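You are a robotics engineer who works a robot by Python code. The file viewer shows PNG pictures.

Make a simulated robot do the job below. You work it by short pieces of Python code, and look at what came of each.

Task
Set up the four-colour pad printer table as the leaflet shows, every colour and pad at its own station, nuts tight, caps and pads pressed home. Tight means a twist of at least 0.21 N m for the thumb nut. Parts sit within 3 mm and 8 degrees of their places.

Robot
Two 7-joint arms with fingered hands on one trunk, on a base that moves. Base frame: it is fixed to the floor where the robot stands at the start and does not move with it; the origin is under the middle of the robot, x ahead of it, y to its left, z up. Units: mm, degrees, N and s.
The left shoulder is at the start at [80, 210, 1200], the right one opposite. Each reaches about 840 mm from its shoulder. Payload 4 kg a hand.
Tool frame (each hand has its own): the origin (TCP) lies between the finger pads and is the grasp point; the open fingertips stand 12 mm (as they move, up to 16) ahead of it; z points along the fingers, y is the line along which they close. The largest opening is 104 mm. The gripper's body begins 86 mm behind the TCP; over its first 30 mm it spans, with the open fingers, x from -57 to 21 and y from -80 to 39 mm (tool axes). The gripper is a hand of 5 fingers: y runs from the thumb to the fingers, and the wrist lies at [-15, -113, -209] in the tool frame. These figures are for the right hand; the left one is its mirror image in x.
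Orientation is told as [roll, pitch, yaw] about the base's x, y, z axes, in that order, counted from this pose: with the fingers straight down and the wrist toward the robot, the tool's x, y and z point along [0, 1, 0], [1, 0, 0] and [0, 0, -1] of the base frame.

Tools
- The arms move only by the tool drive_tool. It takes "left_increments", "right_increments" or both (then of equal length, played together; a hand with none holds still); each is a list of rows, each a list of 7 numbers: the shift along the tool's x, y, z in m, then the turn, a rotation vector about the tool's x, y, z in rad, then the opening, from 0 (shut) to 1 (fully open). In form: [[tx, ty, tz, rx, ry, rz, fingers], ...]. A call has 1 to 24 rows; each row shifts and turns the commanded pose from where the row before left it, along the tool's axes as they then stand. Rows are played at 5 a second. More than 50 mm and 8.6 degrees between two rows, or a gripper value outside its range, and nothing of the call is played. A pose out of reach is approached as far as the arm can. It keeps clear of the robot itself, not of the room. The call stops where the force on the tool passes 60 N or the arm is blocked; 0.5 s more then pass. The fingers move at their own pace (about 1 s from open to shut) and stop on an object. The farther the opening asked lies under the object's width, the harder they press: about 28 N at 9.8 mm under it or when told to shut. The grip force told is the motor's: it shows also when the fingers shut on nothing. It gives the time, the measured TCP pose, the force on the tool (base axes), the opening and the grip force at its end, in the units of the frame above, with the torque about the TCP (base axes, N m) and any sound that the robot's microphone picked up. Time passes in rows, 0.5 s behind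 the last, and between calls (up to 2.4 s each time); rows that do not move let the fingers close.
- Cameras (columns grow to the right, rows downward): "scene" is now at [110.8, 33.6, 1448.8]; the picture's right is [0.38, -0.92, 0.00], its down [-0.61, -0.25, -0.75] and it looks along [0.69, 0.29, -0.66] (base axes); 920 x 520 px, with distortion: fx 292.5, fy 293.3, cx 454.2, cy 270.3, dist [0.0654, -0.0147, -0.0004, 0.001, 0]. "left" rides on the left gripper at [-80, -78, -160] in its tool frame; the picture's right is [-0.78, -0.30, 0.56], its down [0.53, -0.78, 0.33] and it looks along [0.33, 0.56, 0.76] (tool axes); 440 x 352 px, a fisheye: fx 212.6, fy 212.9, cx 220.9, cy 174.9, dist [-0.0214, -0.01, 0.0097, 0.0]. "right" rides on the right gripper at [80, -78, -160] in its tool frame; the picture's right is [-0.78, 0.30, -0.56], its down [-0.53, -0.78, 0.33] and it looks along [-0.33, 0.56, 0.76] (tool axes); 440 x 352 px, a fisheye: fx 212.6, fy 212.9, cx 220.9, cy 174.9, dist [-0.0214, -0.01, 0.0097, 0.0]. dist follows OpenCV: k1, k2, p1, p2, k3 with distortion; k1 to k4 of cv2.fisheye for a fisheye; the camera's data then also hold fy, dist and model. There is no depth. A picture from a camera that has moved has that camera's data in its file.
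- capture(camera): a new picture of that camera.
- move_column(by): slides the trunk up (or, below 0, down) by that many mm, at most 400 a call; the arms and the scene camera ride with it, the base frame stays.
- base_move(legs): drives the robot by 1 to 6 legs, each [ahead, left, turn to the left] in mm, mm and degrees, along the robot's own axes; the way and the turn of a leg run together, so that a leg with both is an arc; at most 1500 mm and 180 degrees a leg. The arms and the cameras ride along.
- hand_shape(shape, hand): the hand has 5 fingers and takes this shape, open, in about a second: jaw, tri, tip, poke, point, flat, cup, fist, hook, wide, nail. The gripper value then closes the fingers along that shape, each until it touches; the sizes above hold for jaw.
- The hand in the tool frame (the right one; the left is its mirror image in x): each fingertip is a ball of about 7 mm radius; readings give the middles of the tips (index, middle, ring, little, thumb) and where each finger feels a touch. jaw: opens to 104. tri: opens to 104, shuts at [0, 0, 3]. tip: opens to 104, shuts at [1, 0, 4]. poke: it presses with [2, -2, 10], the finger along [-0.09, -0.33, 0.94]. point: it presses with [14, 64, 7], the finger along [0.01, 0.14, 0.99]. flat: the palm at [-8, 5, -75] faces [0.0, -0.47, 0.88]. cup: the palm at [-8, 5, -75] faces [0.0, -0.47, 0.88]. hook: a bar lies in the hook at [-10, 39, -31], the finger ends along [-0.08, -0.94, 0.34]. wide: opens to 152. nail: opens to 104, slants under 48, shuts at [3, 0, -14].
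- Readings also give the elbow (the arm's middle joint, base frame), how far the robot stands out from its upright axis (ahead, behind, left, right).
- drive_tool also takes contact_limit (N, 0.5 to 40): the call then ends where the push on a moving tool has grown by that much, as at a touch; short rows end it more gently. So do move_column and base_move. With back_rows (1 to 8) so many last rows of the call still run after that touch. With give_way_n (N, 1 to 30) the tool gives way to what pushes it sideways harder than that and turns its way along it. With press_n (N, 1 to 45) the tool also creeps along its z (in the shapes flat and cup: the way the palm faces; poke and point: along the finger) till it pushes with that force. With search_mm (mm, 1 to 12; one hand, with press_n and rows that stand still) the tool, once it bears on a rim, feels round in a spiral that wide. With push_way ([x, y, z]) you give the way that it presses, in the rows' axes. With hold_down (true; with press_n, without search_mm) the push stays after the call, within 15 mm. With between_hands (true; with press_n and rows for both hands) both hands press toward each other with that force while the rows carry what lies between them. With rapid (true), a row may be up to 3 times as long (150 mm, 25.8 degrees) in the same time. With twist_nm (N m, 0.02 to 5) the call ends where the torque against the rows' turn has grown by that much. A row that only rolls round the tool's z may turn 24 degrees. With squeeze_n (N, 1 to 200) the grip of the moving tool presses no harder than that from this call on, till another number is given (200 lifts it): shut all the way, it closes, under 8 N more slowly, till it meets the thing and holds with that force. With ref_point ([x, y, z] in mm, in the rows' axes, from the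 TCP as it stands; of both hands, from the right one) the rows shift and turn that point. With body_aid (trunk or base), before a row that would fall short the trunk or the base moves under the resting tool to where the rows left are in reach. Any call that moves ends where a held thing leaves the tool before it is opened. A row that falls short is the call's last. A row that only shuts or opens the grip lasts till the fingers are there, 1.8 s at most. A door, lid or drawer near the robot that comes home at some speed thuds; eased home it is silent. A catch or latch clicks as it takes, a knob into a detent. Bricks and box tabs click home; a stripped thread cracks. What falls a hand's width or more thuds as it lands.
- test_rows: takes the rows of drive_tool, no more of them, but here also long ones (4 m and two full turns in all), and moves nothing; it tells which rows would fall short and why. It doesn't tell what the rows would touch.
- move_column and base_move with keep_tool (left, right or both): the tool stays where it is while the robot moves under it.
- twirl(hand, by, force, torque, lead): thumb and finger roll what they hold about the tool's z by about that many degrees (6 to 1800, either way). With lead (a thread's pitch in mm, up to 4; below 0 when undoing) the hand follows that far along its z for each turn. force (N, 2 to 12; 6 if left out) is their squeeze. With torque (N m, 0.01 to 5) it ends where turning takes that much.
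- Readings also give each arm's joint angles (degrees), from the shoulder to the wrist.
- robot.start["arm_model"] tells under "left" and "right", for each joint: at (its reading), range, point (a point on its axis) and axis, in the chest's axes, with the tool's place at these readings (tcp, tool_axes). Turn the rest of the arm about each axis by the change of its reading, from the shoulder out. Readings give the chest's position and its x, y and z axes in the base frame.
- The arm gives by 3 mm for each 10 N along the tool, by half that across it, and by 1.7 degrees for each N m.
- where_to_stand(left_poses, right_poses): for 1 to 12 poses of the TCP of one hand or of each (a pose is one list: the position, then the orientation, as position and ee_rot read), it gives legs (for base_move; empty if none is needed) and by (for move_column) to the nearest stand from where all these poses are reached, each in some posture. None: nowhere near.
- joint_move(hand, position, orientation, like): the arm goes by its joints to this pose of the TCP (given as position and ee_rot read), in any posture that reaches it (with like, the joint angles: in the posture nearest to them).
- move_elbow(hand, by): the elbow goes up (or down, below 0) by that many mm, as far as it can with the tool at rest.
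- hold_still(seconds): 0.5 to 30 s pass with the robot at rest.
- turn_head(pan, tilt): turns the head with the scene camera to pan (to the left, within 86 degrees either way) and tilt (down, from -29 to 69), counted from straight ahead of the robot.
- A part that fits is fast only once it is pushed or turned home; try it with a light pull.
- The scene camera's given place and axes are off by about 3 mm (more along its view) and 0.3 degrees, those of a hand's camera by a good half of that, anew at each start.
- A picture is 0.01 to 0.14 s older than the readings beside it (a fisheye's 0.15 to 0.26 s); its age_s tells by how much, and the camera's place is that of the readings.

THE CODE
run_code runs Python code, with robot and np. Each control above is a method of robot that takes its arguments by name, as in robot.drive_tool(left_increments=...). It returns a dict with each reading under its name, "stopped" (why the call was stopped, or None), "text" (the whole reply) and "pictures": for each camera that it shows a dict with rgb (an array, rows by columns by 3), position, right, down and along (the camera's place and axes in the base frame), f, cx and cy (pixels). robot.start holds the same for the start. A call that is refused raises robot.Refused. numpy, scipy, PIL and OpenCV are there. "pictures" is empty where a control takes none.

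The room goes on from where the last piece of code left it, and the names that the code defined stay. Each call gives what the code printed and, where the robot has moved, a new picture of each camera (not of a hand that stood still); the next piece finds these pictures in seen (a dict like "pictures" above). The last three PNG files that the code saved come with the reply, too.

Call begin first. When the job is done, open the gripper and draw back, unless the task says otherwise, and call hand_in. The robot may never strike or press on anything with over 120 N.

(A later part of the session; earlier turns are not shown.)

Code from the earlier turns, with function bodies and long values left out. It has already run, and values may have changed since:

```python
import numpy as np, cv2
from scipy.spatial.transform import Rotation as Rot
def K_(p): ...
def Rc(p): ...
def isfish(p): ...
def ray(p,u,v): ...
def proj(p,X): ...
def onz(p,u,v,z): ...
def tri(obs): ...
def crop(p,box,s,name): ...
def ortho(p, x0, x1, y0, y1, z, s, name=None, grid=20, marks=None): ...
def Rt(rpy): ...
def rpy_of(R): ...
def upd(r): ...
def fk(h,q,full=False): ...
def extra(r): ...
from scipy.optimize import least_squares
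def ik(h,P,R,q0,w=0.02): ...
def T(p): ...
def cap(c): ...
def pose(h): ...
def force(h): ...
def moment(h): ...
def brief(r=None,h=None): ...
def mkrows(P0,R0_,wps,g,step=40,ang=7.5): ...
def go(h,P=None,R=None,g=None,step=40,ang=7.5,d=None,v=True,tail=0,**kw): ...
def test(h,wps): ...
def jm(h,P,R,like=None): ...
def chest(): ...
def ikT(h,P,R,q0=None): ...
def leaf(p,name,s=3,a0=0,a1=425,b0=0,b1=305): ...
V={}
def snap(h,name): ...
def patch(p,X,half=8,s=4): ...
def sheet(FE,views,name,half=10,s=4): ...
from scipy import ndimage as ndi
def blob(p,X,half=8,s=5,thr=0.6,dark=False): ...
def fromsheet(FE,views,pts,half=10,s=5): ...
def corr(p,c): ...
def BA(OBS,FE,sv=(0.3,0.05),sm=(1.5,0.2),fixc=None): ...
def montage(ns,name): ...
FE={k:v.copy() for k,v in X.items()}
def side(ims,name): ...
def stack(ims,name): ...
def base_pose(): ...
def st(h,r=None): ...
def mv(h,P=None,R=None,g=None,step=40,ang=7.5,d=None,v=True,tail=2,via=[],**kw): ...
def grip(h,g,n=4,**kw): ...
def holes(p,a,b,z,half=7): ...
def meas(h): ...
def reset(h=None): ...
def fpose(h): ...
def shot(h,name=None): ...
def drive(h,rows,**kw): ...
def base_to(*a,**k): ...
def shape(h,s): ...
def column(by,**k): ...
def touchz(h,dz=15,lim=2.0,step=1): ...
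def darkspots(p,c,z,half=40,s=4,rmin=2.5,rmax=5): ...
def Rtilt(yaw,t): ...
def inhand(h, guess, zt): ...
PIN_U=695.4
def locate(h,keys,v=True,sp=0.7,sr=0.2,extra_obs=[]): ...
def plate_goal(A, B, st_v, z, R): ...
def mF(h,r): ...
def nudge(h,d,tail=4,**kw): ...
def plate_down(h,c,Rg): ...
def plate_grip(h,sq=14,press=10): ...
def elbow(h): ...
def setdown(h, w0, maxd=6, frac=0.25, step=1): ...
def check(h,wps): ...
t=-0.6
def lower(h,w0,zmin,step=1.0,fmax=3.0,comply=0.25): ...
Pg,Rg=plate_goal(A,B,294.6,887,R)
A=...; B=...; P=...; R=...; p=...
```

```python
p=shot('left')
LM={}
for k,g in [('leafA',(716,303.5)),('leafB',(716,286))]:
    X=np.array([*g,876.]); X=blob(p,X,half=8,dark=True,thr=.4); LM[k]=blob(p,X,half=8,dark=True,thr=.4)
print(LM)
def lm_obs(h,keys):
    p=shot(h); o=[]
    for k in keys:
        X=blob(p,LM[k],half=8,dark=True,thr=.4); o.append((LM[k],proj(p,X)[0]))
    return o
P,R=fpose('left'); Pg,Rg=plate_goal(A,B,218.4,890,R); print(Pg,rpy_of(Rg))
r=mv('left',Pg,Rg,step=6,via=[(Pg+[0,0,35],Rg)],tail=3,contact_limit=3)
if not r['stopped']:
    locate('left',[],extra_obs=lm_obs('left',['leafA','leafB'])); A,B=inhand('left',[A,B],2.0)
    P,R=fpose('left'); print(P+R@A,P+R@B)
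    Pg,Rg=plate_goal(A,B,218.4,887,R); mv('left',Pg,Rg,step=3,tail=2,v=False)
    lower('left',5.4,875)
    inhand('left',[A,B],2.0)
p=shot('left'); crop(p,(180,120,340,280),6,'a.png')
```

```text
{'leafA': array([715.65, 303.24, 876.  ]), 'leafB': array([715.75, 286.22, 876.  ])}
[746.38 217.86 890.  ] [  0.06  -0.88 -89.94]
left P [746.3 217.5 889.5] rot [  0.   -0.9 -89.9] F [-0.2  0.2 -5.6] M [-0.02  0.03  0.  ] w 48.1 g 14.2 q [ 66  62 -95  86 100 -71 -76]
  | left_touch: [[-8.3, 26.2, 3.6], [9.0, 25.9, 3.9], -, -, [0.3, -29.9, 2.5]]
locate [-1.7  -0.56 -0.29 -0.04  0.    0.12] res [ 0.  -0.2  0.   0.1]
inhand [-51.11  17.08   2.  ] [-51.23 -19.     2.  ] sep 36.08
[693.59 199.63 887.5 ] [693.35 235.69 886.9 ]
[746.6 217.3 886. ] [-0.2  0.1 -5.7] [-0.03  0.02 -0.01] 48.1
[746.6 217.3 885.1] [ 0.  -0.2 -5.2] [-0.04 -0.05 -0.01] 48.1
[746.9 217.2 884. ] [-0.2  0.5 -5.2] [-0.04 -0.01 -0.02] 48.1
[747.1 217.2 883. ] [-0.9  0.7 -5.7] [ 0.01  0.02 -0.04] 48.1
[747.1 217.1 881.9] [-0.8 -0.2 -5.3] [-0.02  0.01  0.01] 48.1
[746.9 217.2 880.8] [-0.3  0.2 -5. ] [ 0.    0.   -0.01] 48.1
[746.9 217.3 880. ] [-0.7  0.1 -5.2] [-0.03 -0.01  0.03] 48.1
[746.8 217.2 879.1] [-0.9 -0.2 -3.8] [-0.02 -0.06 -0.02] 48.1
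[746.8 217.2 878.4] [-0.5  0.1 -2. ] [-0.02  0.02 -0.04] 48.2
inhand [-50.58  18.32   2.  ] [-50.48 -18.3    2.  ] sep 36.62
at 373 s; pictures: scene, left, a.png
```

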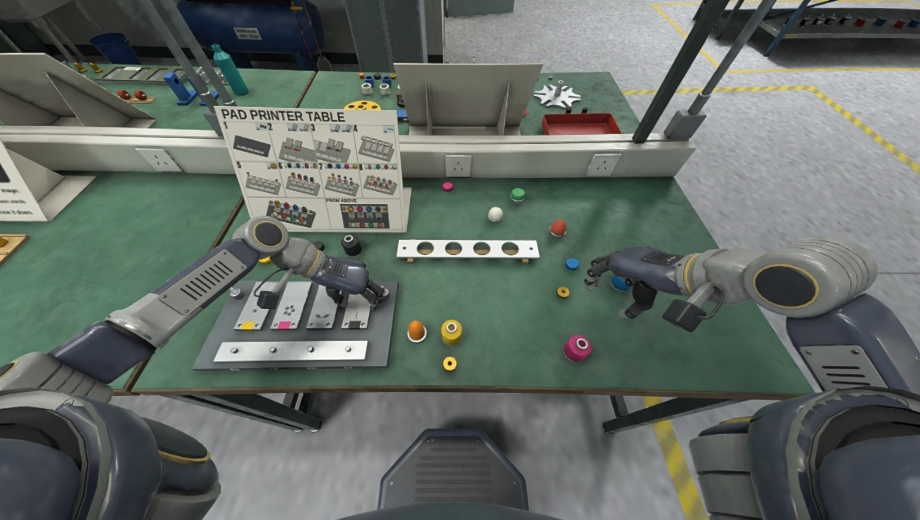

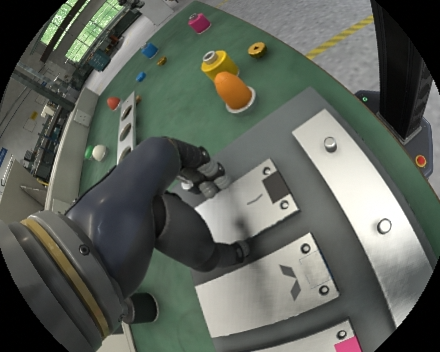

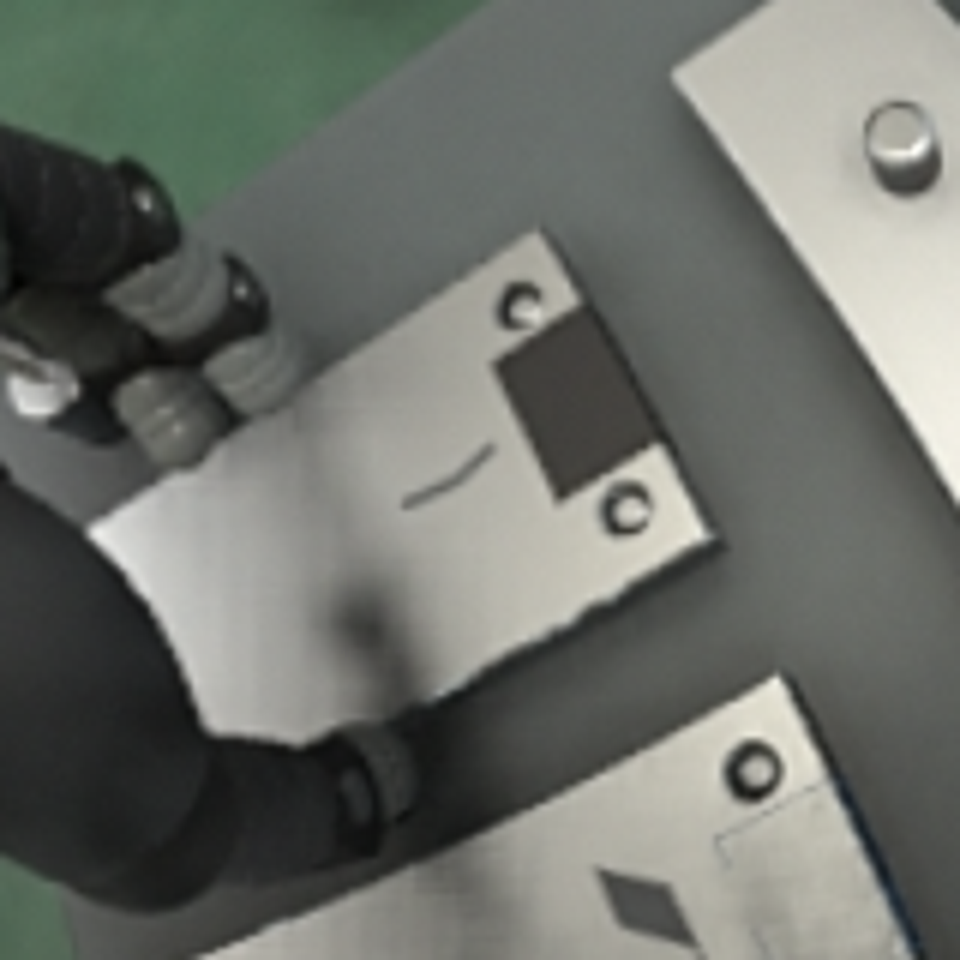

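```python
nudge('left',[0,0,-0.5],tail=1)
grip('left',0.56,n=4)
mv('left',d=[0,0,70],step=10,v=False)
mv('left',[720,400,960],[0,0,-30],g=0.1,tail=5)
p=shot('left','c1'); ortho(p,660,830,130,530,876,3.5,'a.png',grid=20,marks=[FE['pin%d'%i] for i in range(8)])
mv('left',[860,130,980],[0,0,-40],tail=5,v=False); shot('left','c2')
mv('left',[917,-40,945],[0,0,0],g=0.7,tail=5); shot('left','c3')
shot('right','c4')
stack([ortho(V[n],870,970,-250,170,872,3.5,grid=20) for n in['c2','c3','r6']],'b.png')
```

```text
left P [746.8 217.  878.4] rot [ -0.1  -0.8 -90.4] F [-0.2 -0.2  1. ] M [ 0.09 -0.   -0.03] w 60.4 g 0.1 q [ 65  62 -96  84 100 -71 -78]
  | left_touch: [-, -, -, -, [-4.9, -45.2, 10.4]]
  tips [[-9.1, 35.5, 4.0], [8.9, 35.0, 3.8], [25.3, -5.2, -65.0], [37.4, -5.3, -70.5], [-0.6, -39.5, 3.0]]
left P [719.1 400.2 960. ] rot [  0.1  -0.  -30.1] F [ 0.1  0.4 -0. ] M [ 0.02 -0.02  0.03] w 10.7 g 0.1 q [100  70 -93  99  91 -59 -37]
left P [917.3 -38.2 945.4] rot [ 0.1 -0.   0.1] F [ 0.2 -0.3  0.1] M [-0.03  0.01  0.01] w 72.3 g 0.0 q [  4  72 -85  67  37 -72  69]
at 386 s; pictures: scene, left, a.png, b.png
```

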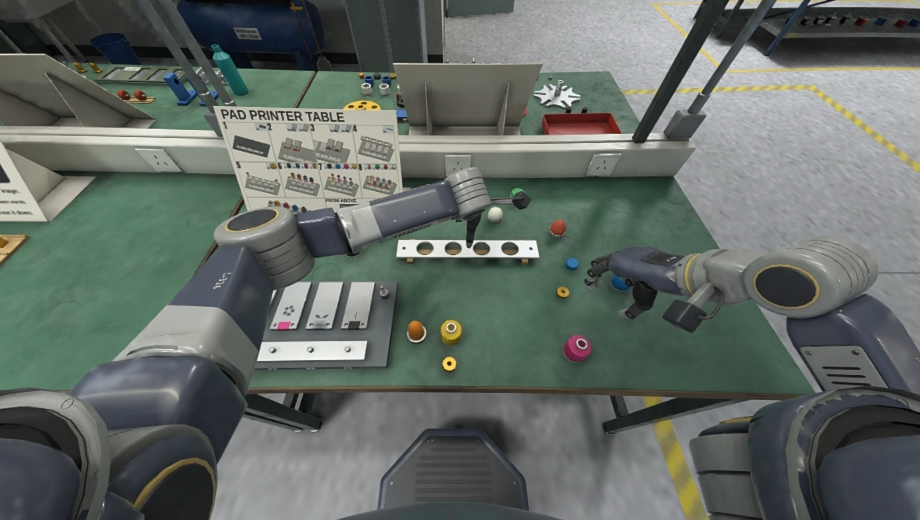

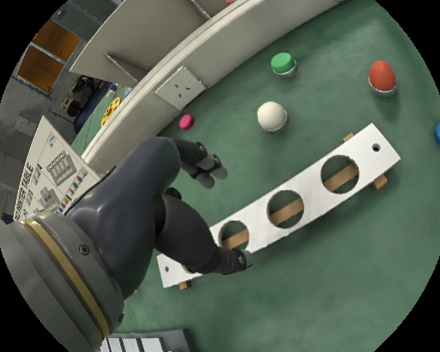

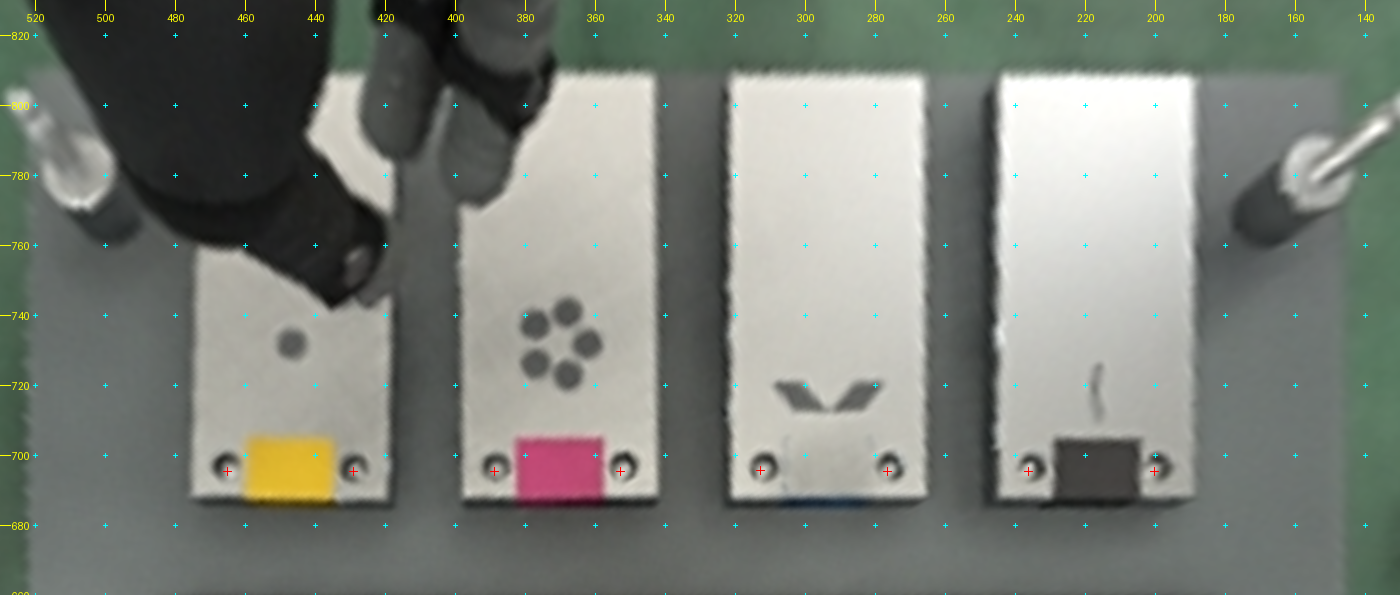

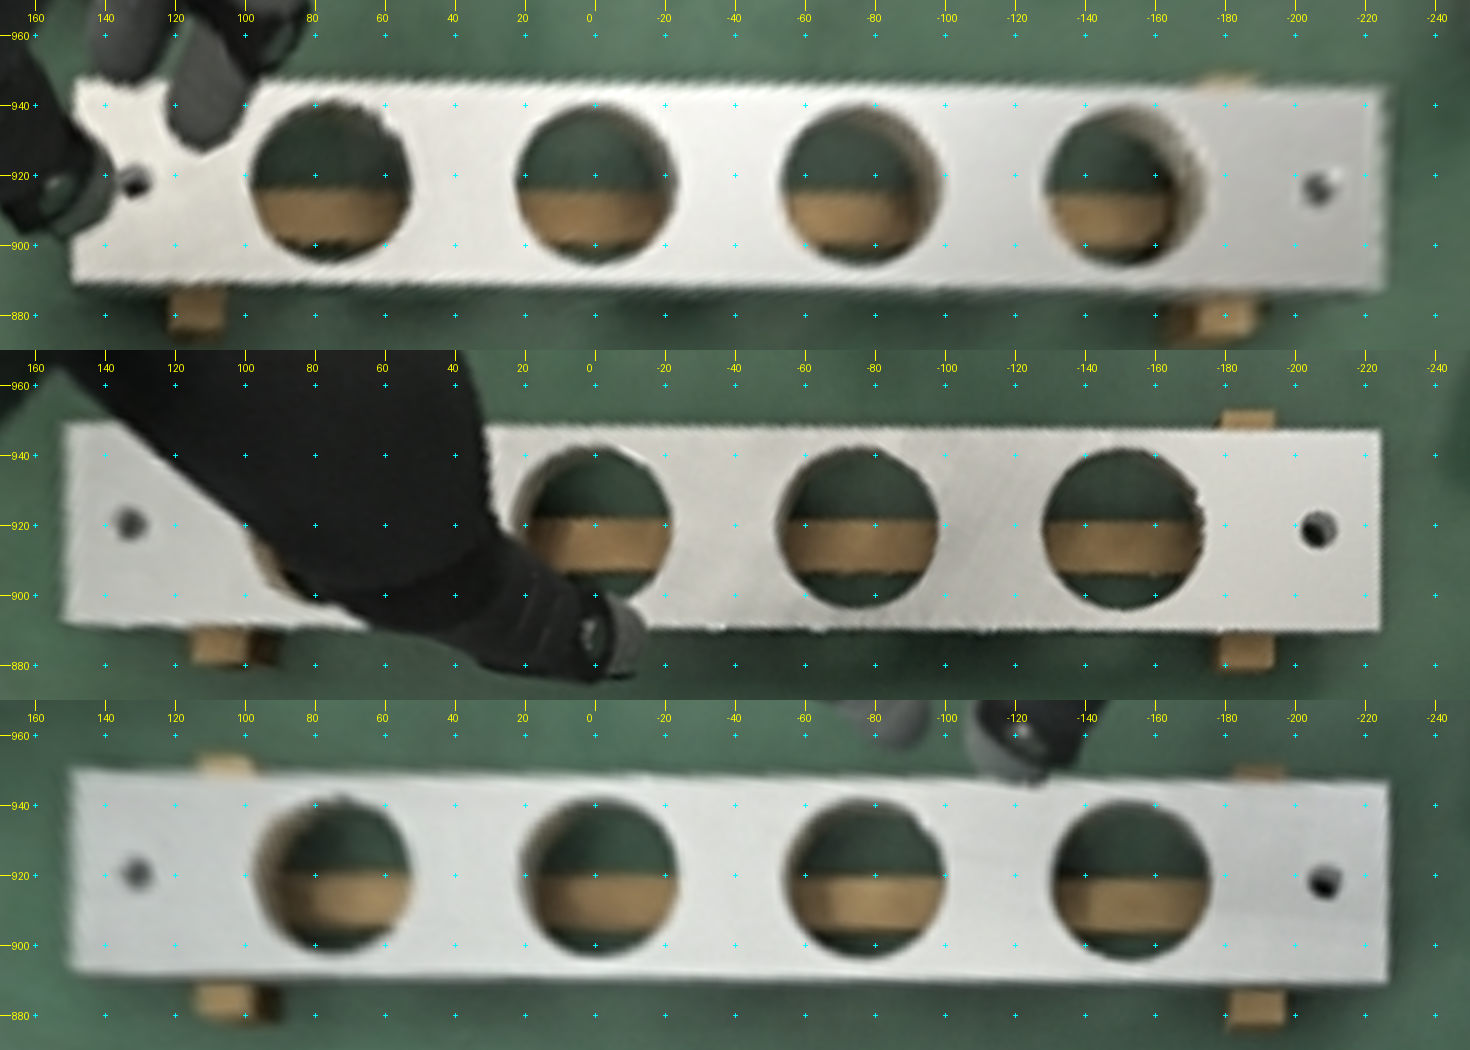

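```python
Rb=Rtilt(-0.3,-0.5)
mv('left',[919,-37.3,895],Rb,step=20,v=False)
r=mv('left',[919,-37.3,871],Rb,step=6,contact_limit=3,tail=3)
p=shot('left'); ortho(p,870,970,-250,170,872,3.5,'b.png',grid=20)
print(blob(p,np.array([918.3,-207,872]),half=9,dark=True,thr=.4))
```

```text
left P [919.2 -36.7 870.8] rot [ 0.1 -0.4 -0.2] F [0. 0. 0.] M [0.01 0.01 0.01] w 72.3 g 0.0 q [  2  66 -90  60  32 -63  72]
[ 917.26 -207.64  872.  ]
at 388 s; pictures: scene, left, b.png
```

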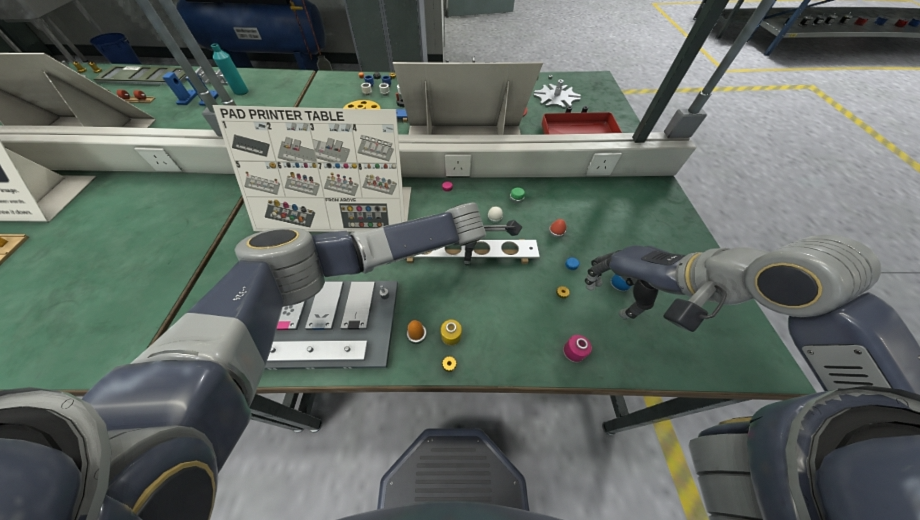

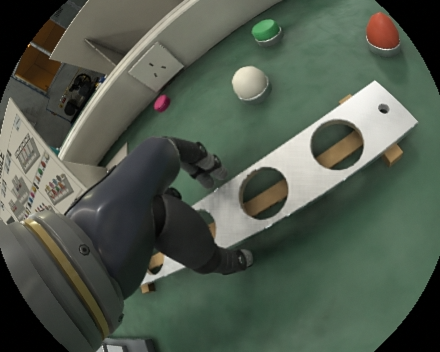

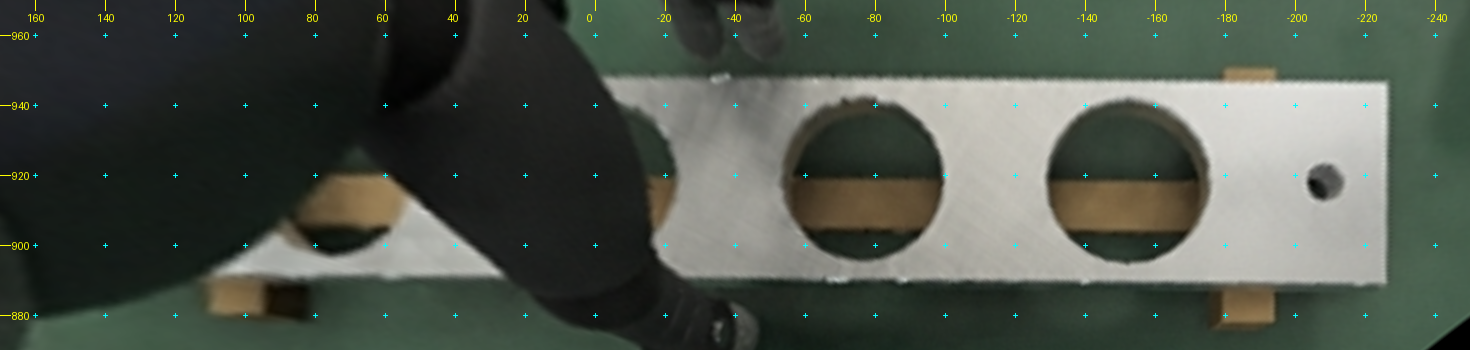

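```python
nudge('left',[0.3,-1.4,-0.3],tail=1)
grip('left',0.3,n=4,squeeze_n=16)
r=mv('left',d=[0,0,12],step=2,tail=5); print(r['left_fingertips'])
p=shot('left','c5'); ps=shot('scene','c6'); pr=shot('right','c7')
P,R=fpose('left')
stack([ortho(V[n],870,970,-250,170,P[2]+1.2,3.5,grid=20) for n in['c5','c6','c7']],'b.png')
```

```text
left P [920.  -38.3 870.3] rot [ 0.2 -0.3 -0.1] F [-0.1  0.2  0.1] M [0.02 0.   0.03] w 51.4 g 15.7 q [  2  66 -90  60  32 -63  72]
  | left_touch: [[-8.9, 28.1, 3.4], [7.5, 28.4, 4.0], -, -, [0.2, -29.2, 2.2]]
  tips [[-9.0, 31.5, 4.2], [7.5, 31.9, 4.0], [24.3, -6.6, -62.6], [36.2, -6.8, -68.8], [-0.1, -34.4, 3.3]]
left P [920.  -38.2 882.2] rot [ 0.3 -0.2 -0.1] F [-0.2  0.3 -2.9] M [ 0.02 -0.03  0.01] w 50.9 g 16.1 q [  3  66 -89  62  33 -64  72]
  | left_touch: [[-8.5, 28.5, 4.1], [7.6, 27.8, 3.5], -, -, [0.7, -29.9, 3.4]]
[[-9.0, 31.5, 4.2], [7.5, 31.9, 4.0], [24.9, -5.1, -64.7], [36.5, -5.2, -71.0], [-0.1, -34.4, 3.3]]
at 393 s; pictures: scene, left, b.png
```

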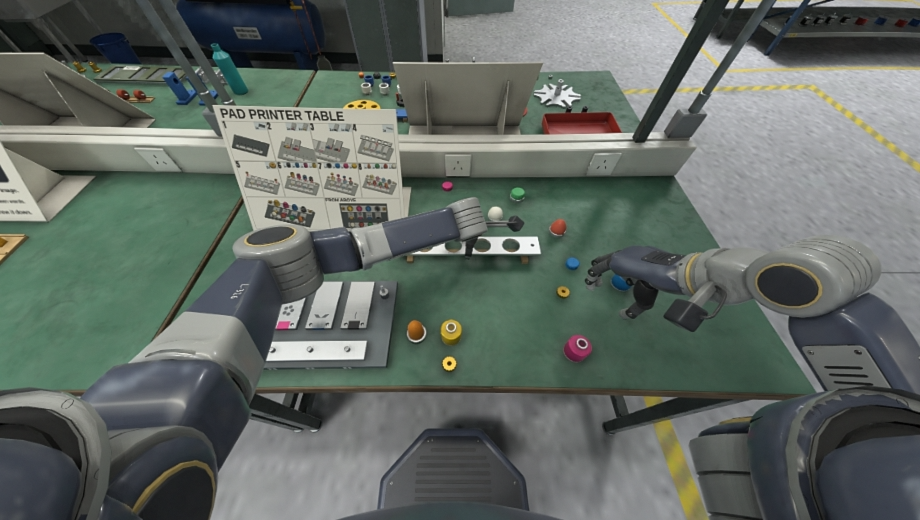

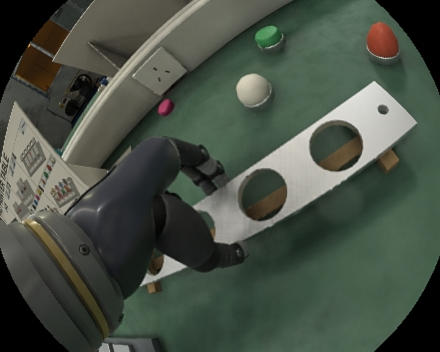

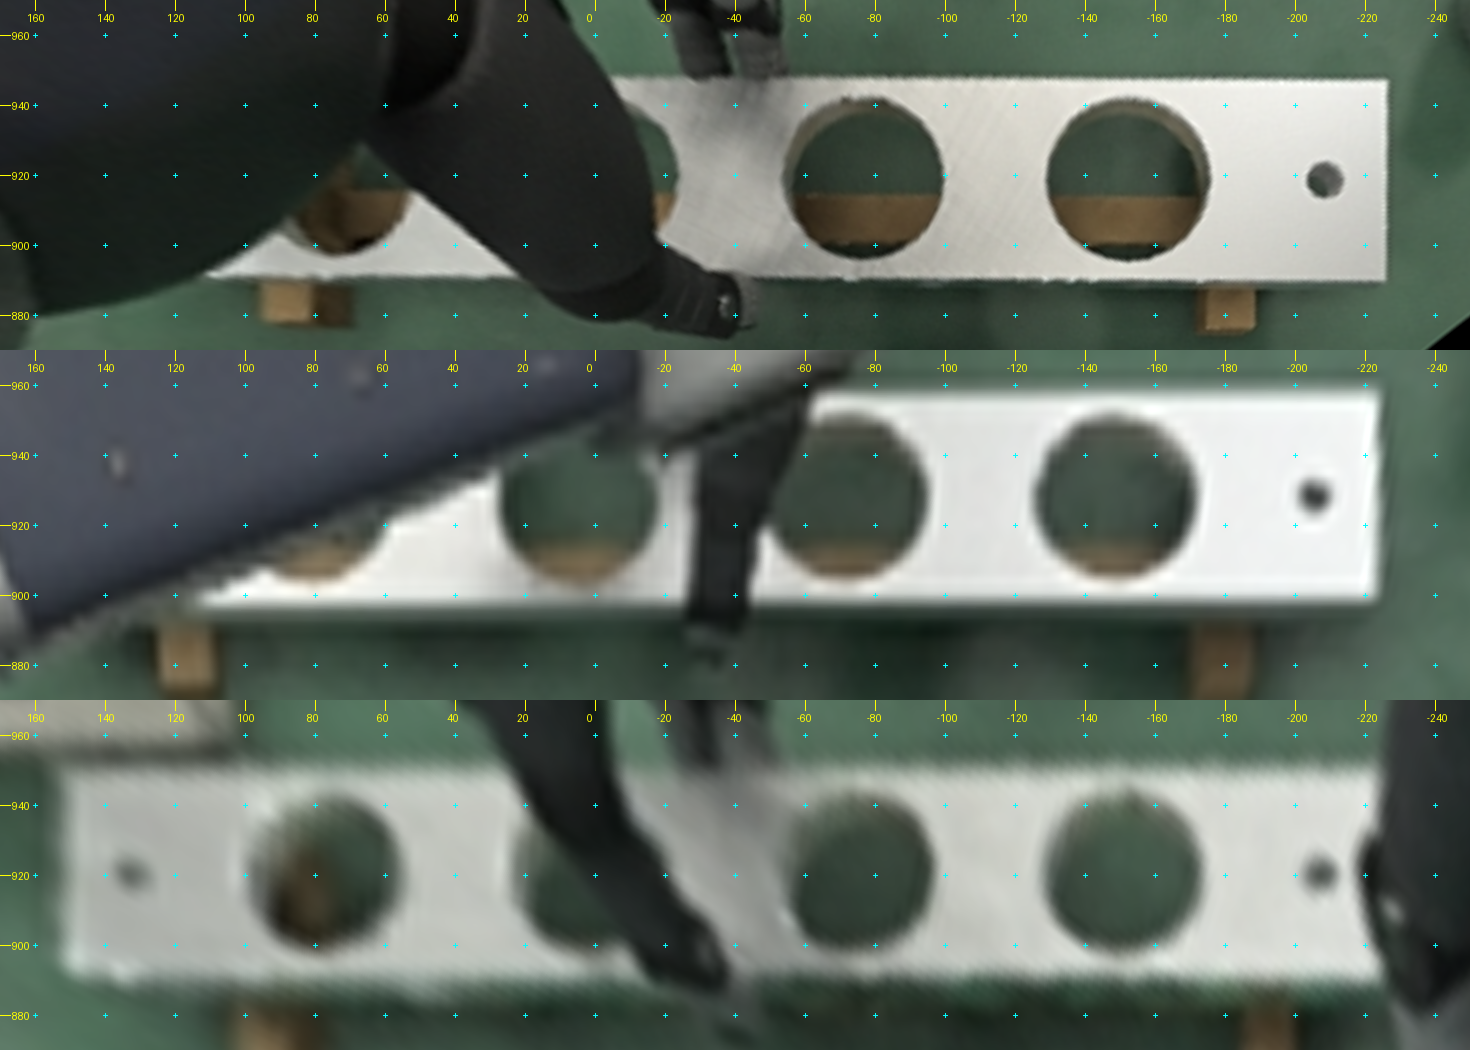

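```python
P,R=fpose('left'); Rb=Rot.from_euler('z',0.25,degrees=True).as_matrix()@R
via=[([915,-38,930],Rb),([800,0,945],Rb),([778,300,945],Rb)]
if check('left',via+[([775,332.5,890],Rb)]):
    r=mv('left',[775,332.5,926],Rb,step=20,via=via,tail=5)
    p=shot('left','d1'); crop(p,(0,0,440,352),3,'a.png'); print(elbow('left'))
```

```text
left P [775.4 334.1 922.7] rot [ 0.2 -0.3  0. ] F [-0.  -0.  -3.3] M [-0.04  0.    0.02] w 49.2 g 16.0 q [  83   78 -110  108   47  -44   42]
  | left_touch: [[-8.0, 27.4, 3.7], [9.0, 26.9, 3.8], -, -, [0.1, -31.9, 3.0]]
[ 410.  506. 1201.]
at 401 s; pictures: scene, left, a.png
```

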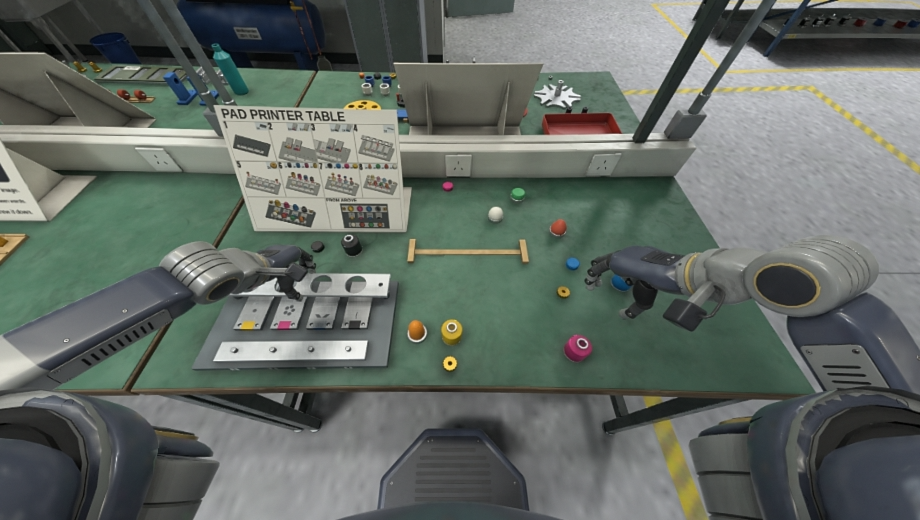

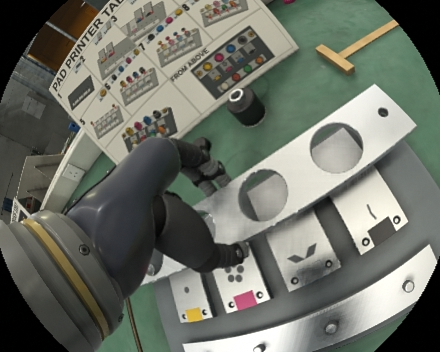

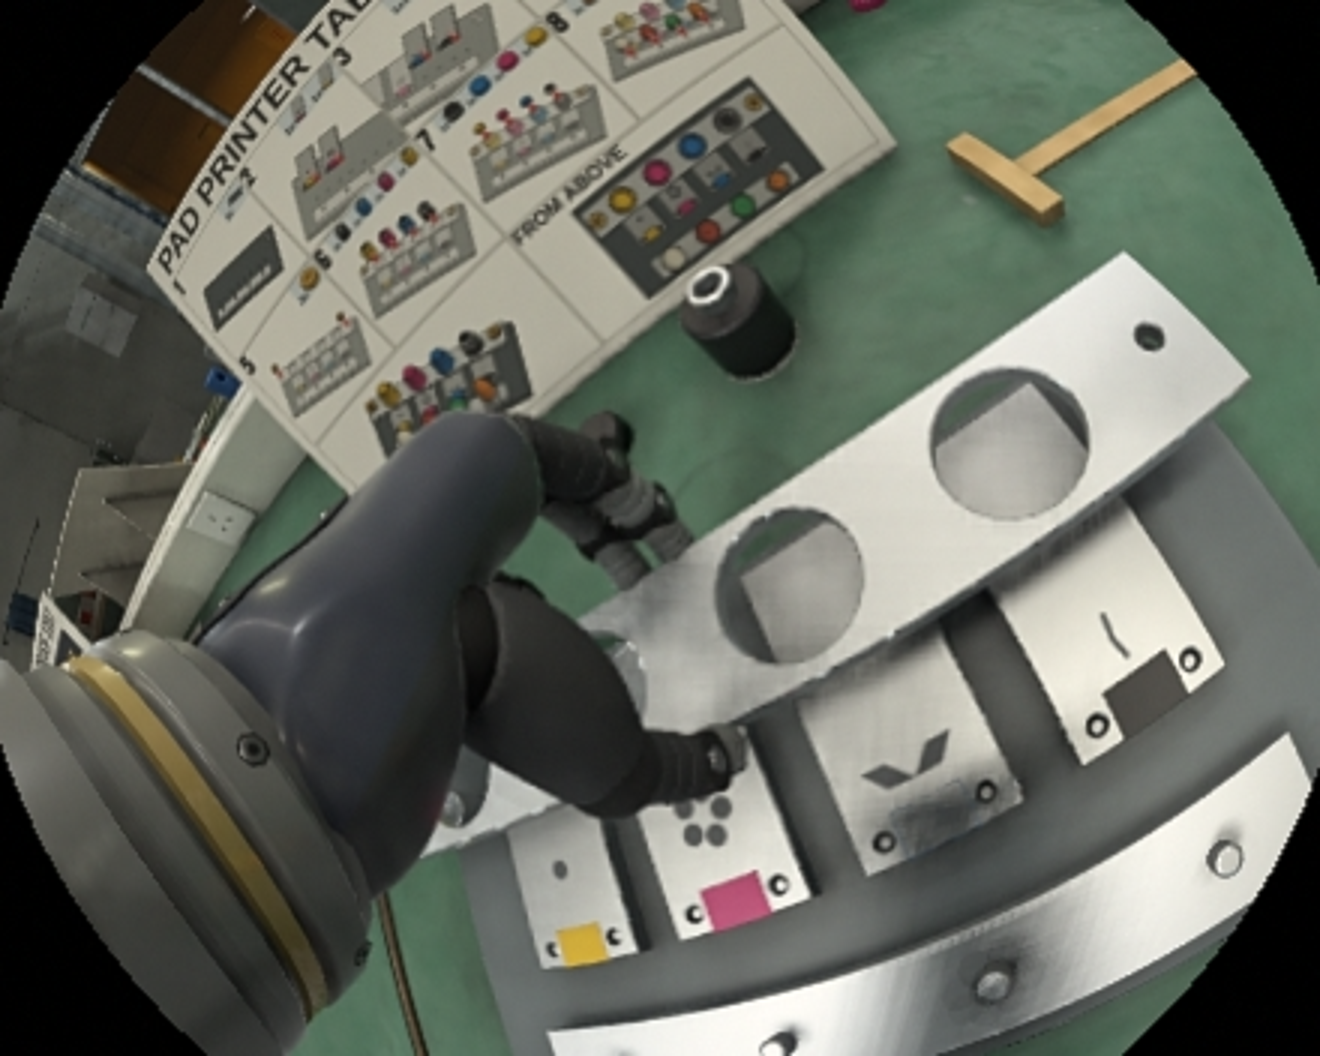

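```python
from scipy.signal import fftconvolve
def ring(p,X,r=3.1,w=0.7,half=9,s=5,rng=3.5):
    a=patch(p,X,half,s).astype(float).mean(2); a=a/ndi.gaussian_filter(a,25)
    k=int((r+2.5)*s); yy,xx=np.mgrid[-k:k+1,-k:k+1]/s; rr=np.hypot(yy,xx)
    t=-np.exp(-((rr-r)/w)**2/2); m=rr<r+2.5; t=(t-t[m].mean())*m
    c=fftconvolve(a-a.mean(),t,mode='same'); n=a.shape[0]; Y,Xx=np.mgrid[:n,:n]
    c[np.hypot(Y-n/2,Xx-n/2)>rng*s]=-1e9
    i,j=np.unravel_index(np.argmax(c),c.shape)
    return np.array([X[0]+half-(i+.5)/s,X[1]+half-(j+.5)/s,X[2]])
def ring_obs(h,idx):
    p=shot(h); o=[]
    for i in idx:
        X0=np.array([PIN_U,FE['pin%d'%i][1],875.7]); X=ring(p,X0); o.append((X0,proj(p,X)[0]))
    return o
def circle(p,c,r,z,angs=None,dr=4,sign=0,chan=None,v=False,n=48):
    # fit a circle to the strongest radial edge near radius r on the plane z
    c=np.array(c[:2],float); img=p['rgb'].astype(np.float32)
    if chan is not None: img=chan(img).astype(np.float32)[...,None]
    A=np.radians(np.linspace(0,360,n,endpoint=False) if angs is None else np.array(angs,float))
    for it in range(3):
        rs=np.arange(r-dr,r+dr+.01,0.1); pts=[]
        for a in A:
            X=np.c_[c[0]+rs*np.cos(a),c[1]+rs*np.sin(a),np.full(len(rs),z)]; uv=proj(p,X)
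            val=np.stack([ndi.map_coordinates(img[...,k],[uv[:,1],uv[:,0]],order=1) for k in range(img.shape[2])],1)
            g=ndi.gaussian_filter1d(val,5,axis=0,order=1,mode='nearest')
            g=np.linalg.norm(g,axis=1) if sign==0 else sign*g.mean(1)
            i=np.argmax(g); pts.append((X[i,0],X[i,1]))
        pts=np.array(pts)
        s=least_squares(lambda x:np.hypot(pts[:,0]-x[0],pts[:,1]-x[1])-x[2],[c[0],c[1],r],loss='cauchy',f_scale=0.3)
        c=s.x[:2]; r=s.x[2]; dr=max(2,dr*0.6)
    if v: print('circle',c.round(2),'r %.2f'%r,'mad %.2f'%np.median(abs(s.fun)))
    return np.array([c[0],c[1],z]),r
locate('left',[],extra_obs=ring_obs('left',[2,3,4,5,6,7]))
p=shot('left','d1'); P,R=fpose('left'); print(P,rpy_of(R))
zt=P[2]+1.2
for c,rr in [((773,294.5),23),((773,218.5),23),((773,162.5),5)]:
    circle(p,c,rr,zt,sign=1,v=True,dr=3.5)
for c,rr in [((919,-76.5),23),((919,-152.5),23),((919,-208.5),5)]:
    circle(V['c5'],c,rr,V['c5']['P'][2]+1.2,sign=1,v=True,dr=3.5)
ortho(p,720,830,120,540,zt,3.5,'b.png',grid=20,marks=[(774,162,5),(774,218.4,23),(774,294.6,23),(774,370.7,23),(774,446.7,23),(774,503,5)])
```

```text
locate [-1.43 -0.14 -1.12 -0.08 -0.03 -0.03] res [ 0.2 -0.1  0.   0.1  0.   0.1 -0.2 -0.   0.   0.   0.   0. ]
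[773.97 333.95 921.55] [ 0.13 -0.33 -0.03]
circle [772.08 295.25] r 23.24 mad 0.11
circle [771.   220.69] r 23.13 mad 0.11
circle [770.65 165.48] r 4.85 mad 0.11
circle [919.13 -76.66] r 23.17 mad 0.20
circle [ 918.76 -152.45] r 23.40 mad 0.10
circle [ 918.49 -208.63] r 5.13 mad 0.10
at 401 s; pictures: b.png
```

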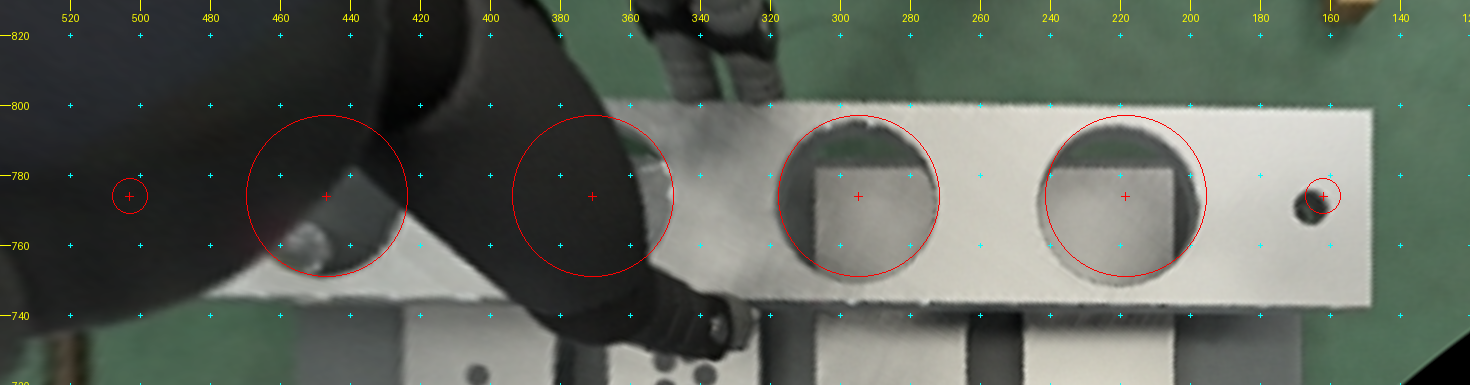

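```python
mv('right',[720,20,985],[0,0,35],g=0.1,via=[([700,-150,1030],[0,0,30])],tail=5)
pr=shot('right','d2'); crop(pr,(0,0,300,300),4,'a.png')
def fitbar(obs,z0,x0):
    def pt(x,s): return np.array([x[0]-s*np.sin(np.radians(x[3])),x[1]+s*np.cos(np.radians(x[3]))*np.cos(np.radians(x[4])),x[2]+s*np.sin(np.radians(x[4]))])
    def f(x): return np.r_[np.concatenate([(proj(p_,pt(x,s))[0]-proj(p_,X)[0])/w for p_,s,X,w in obs]),(x[2]-z0)/0.5]
    s=least_squares(f,x0); print('bar',s.x.round(2),'res',s.fun.round(1)); print('ends',pt(s.x,-170).round(1),pt(s.x,170).round(1)); return s.x
p=shot('left','d1'); P,R=fpose('left'); zt=P[2]+1.2
obs=[(p,s,circle(p,c,rr,zt,sign=1,dr=3.5)[0],0.15) for s,c,rr in [(-38,(772,295),23),(-114,(771,220.5),23),(-170,(770.6,165.5),5)]]
x=fitbar(obs,zt,[773,333,zt,0,0])
ortho(pr,720,830,120,540,zt,3.5,'b.png',grid=20,marks=[(774,162,5),(774,218.4,23),(774,294.6,23),(774,370.7,23),(774,446.7,23),(774,503,5)])
```

```text
right P [719.3  23.4 983. ] rot [-0.2  0.1 35.2] F [-0.1  0.2 -0.3] M [0.   0.   0.02] w 9.1 g 0.0 q [ 27  59 -87 115  35 -80  47]
  | left_touch: [[-7.8, 26.6, 3.7], [9.2, 27.2, 4.5], -, -, [-0.2, -30.7, 3.4]]
bar [772.88 333.87 921.92   0.26   0.75] res [-0.9  1.2  0.8 -2.6 -0.   1.4 -1.7]
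ends [773.6 163.9 919.7] [772.1 503.9 924.1]
at 404 s; pictures: scene, right, a.png, b.png
```

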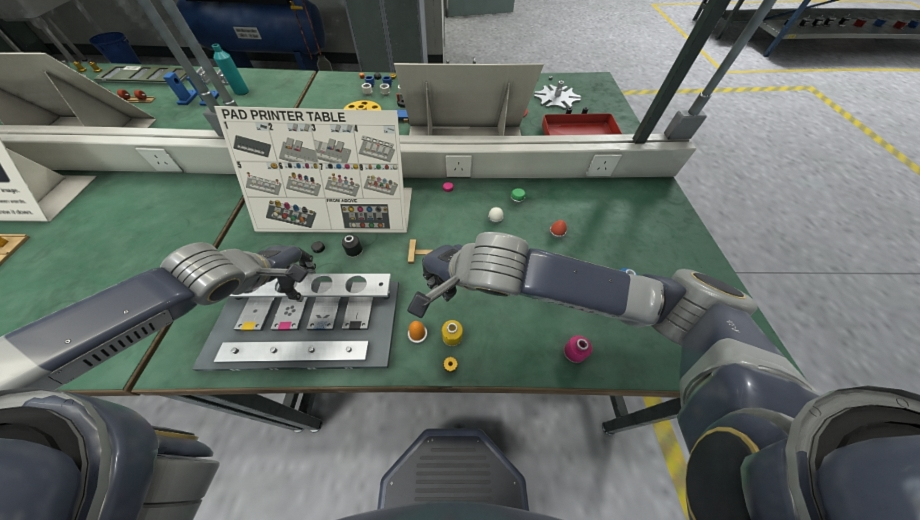

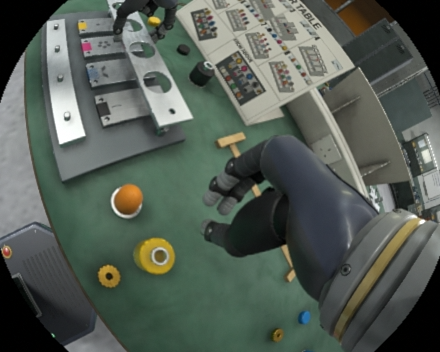

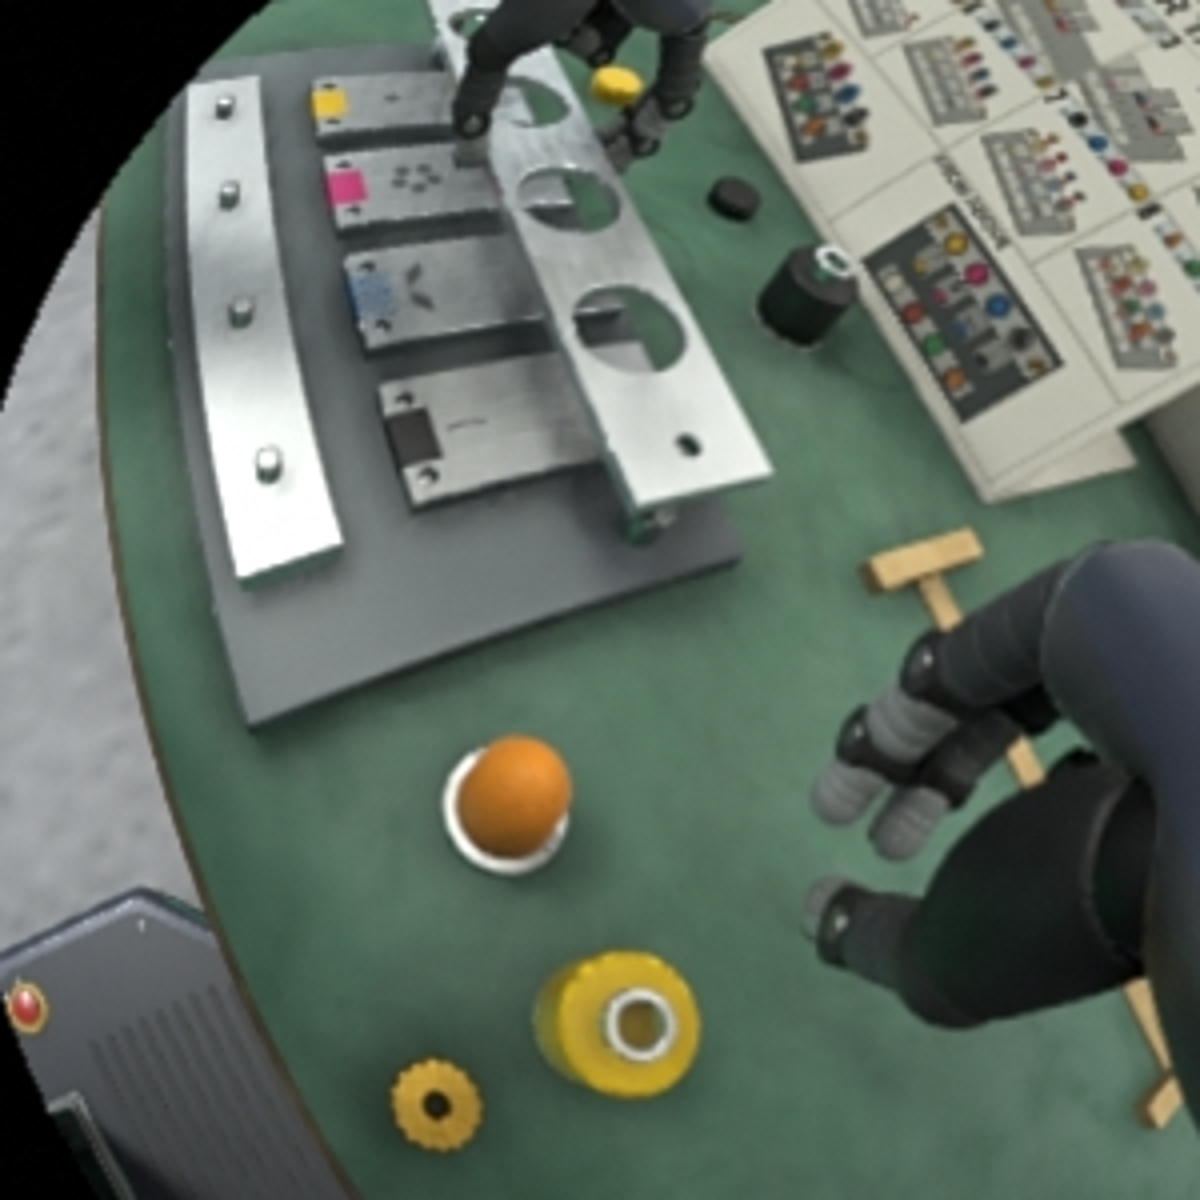

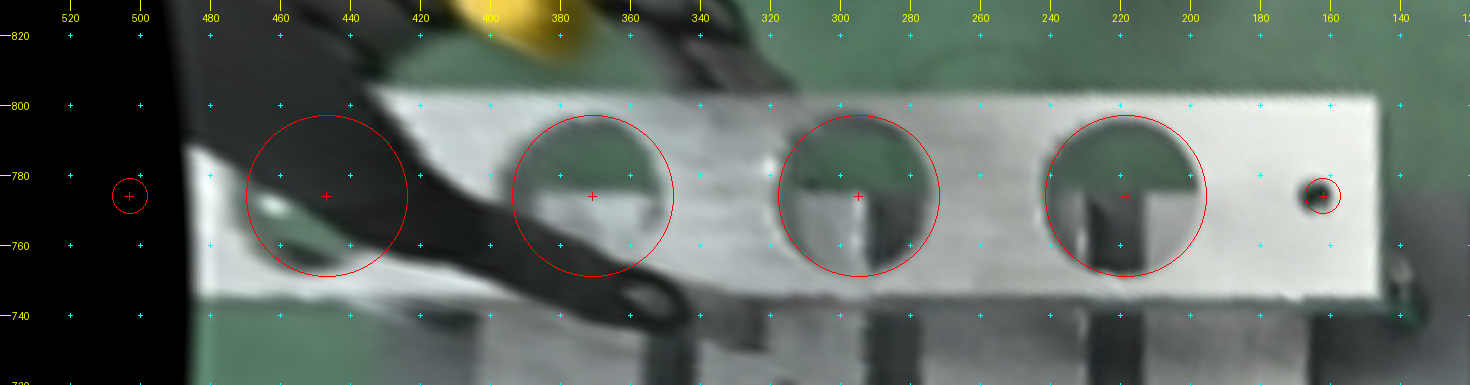

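```python
def edgepts(p,pts,n,z,dr=4,sign=0):
    img=p['rgb'].astype(np.float32); out=[]; rs=np.arange(-dr,dr+.01,0.1); n=np.array(n,float)
    for c in pts:
        X=np.c_[c[0]+rs*n[0],c[1]+rs*n[1],np.full(len(rs),z)]; val=0
        for o in(-2,-1,0,1,2):
            uv=proj(p,X+o*np.array([-n[1],n[0],0]))
            val=val+np.stack([ndi.map_coordinates(img[...,k],[uv[:,1],uv[:,0]],order=1) for k in range(3)],1)
        g=ndi.gaussian_filter1d(val,5,axis=0,order=1,mode='nearest'); g=np.linalg.norm(g,axis=1) if sign==0 else sign*g.mean(1)
        out.append(X[np.argmax(g)])
    return np.array(out)
def barpose(v=True):
    p=shot('left'); P,R=fpose('left'); zt=P[2]+1.0; u0,v0=P[0]-1.5,P[1]; o=p['position']
    cs=[(s,circle(p,(u0-d,v0+s+e),rr,zt,sign=1,dr=3.5)[0]) for s,rr,d,e in [(-38,23,0,0),(-114,23,1,1),(-170,5,1.5,1.5)]]
    fr=edgepts(p,[(u0-28.5,v0+s) for s in(-175,-160,-130,-100,-70,-40,75,90,105,120,135)],(1,0),zt,sign=1,dr=3)
    bk=edgepts(p,[(u0+28.5,v0+s) for s in(-175,-160,-130,-100,-70,-40)],(1,0),zt,sign=-1)
    def fr_(x): return Rot.from_euler('xz',[x[4],x[3]],degrees=True).as_matrix()
    def loc(x,X):
        B=fr_(x); n=B[:,2]; d=X-o; Y=o+d*((x[:3]-o)@n)/(d@n); return B.T@(Y-x[:3])
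    def f(x):
        r=[(loc(x,X)[:2]-[0,s])/0.15 for s,X in cs]
        return np.r_[np.concatenate(r),[(loc(x,X)[0]+x[5])/0.3 for X in fr],[(loc(x,X)[0]-x[5])/0.3 for X in bk],(x[2]-zt)/0.5,(x[5]-28.6)/0.3]
    s=least_squares(f,[u0,v0,zt,0,0,28.6],loss='soft_l1'); x=s.x; B=fr_(x)
    e=(x[:3]+B@[0,-170,0],x[:3]+B@[0,170,0])
    if v: print('bar',x.round(2),'ends',e[0].round(1),e[1].round(1),'res',s.fun.round(1))
    return x,e
locate('left',[],extra_obs=ring_obs('left',[2,3,4,5,6,7]))
x,e=barpose(); print(FE['studR'],FE['studL'])
```

```text
locate [ 0.27  0.49 -0.21 -0.05 -0.04  0.03] res [ 0.2 -0.1 -0.   0.  -0.1  0.1 -0.1  0.1  0.1 -0.  -0.1 -0.1]
bar [772.97 334.2  922.19   0.45   0.89  28.7 ] ends [774.3 164.2 919.5] [771.6 504.2 924.8] res [ 0.1 -0.7 -2.9  3.2 -0.7 -0.4 -0.1  0.   0.3  0.7  1.   1.3 -1.1 -1.6  1.8  0.7 -1.8  0.3 -0.1  0.3  0.4  0.5  0.3 -0.3  0.3]
[773.86 161.65 909.69] [773.96 503.52 910.  ]
at 404 s; pictures: none, as the robot has not moved
```

```python
for i in range(3):
    r=upd(robot.hold_still(seconds=0.7)); locate('left',[],v=False,extra_obs=ring_obs('left',[2,3,4,5,6,7])); x,e=barpose(False); print(x.round(2),e[0].round(1),e[1].round(1),r['left_width'])
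def barfix(z,tilt=0.4):
    locate('left',[],v=False,extra_obs=ring_obs('left',[2,3,4,5,6,7])); x,e=barpose(False); print(x.round(2),e[0].round(1),e[1].round(1))
    P,R=fpose('left'); dR=Rot.from_euler('xz',[tilt-x[4],-x[3]],degrees=True).as_matrix()
    c=x[:3]; Pn=np.array([773.9,332.6,z])+dR@(P-c)
    return Pn,dR@R
Pn,Rn=barfix(921,0.4); mv('left',Pn,Rn,tail=4)
Pn,Rn=barfix(920.5,0.4); print(Pn)
```

```text
[772.95 334.16 921.93   0.4    0.55  28.72] [774.1 164.2 920.3] [771.8 504.1 923.6] 49.3
[772.83 334.21 922.17   0.47   0.46  28.72] [774.2 164.2 920.8] [771.4 504.2 923.5] 49.3
[772.78 334.2  922.1    0.48   0.55  28.69] [774.2 164.2 920.5] [771.3 504.2 923.7] 49.3
[772.79 334.19 922.18   0.48   0.52  28.7 ] [774.2 164.2 920.6] [771.4 504.2 923.7]
left P [775.4 333.  920.4] rot [-0.3 -0.3 -0.5] F [-0.3 -0.1 -3.1] M [-0.02  0.01  0.01] w 49.7 g 16.4 q [  83   78 -110  107   48  -43   41]
  | left_touch: [[-8.1, 26.3, 3.3], [10.0, 26.8, 3.5], -, -, [1.2, -30.1, 3.3]]
[773.68 333.13 921.36  -0.88   0.46  28.57] [771.1 163.2 920. ] [776.3 503.1 922.7]
[775.17 332.38 919.87]
at 407 s; pictures: scene
```

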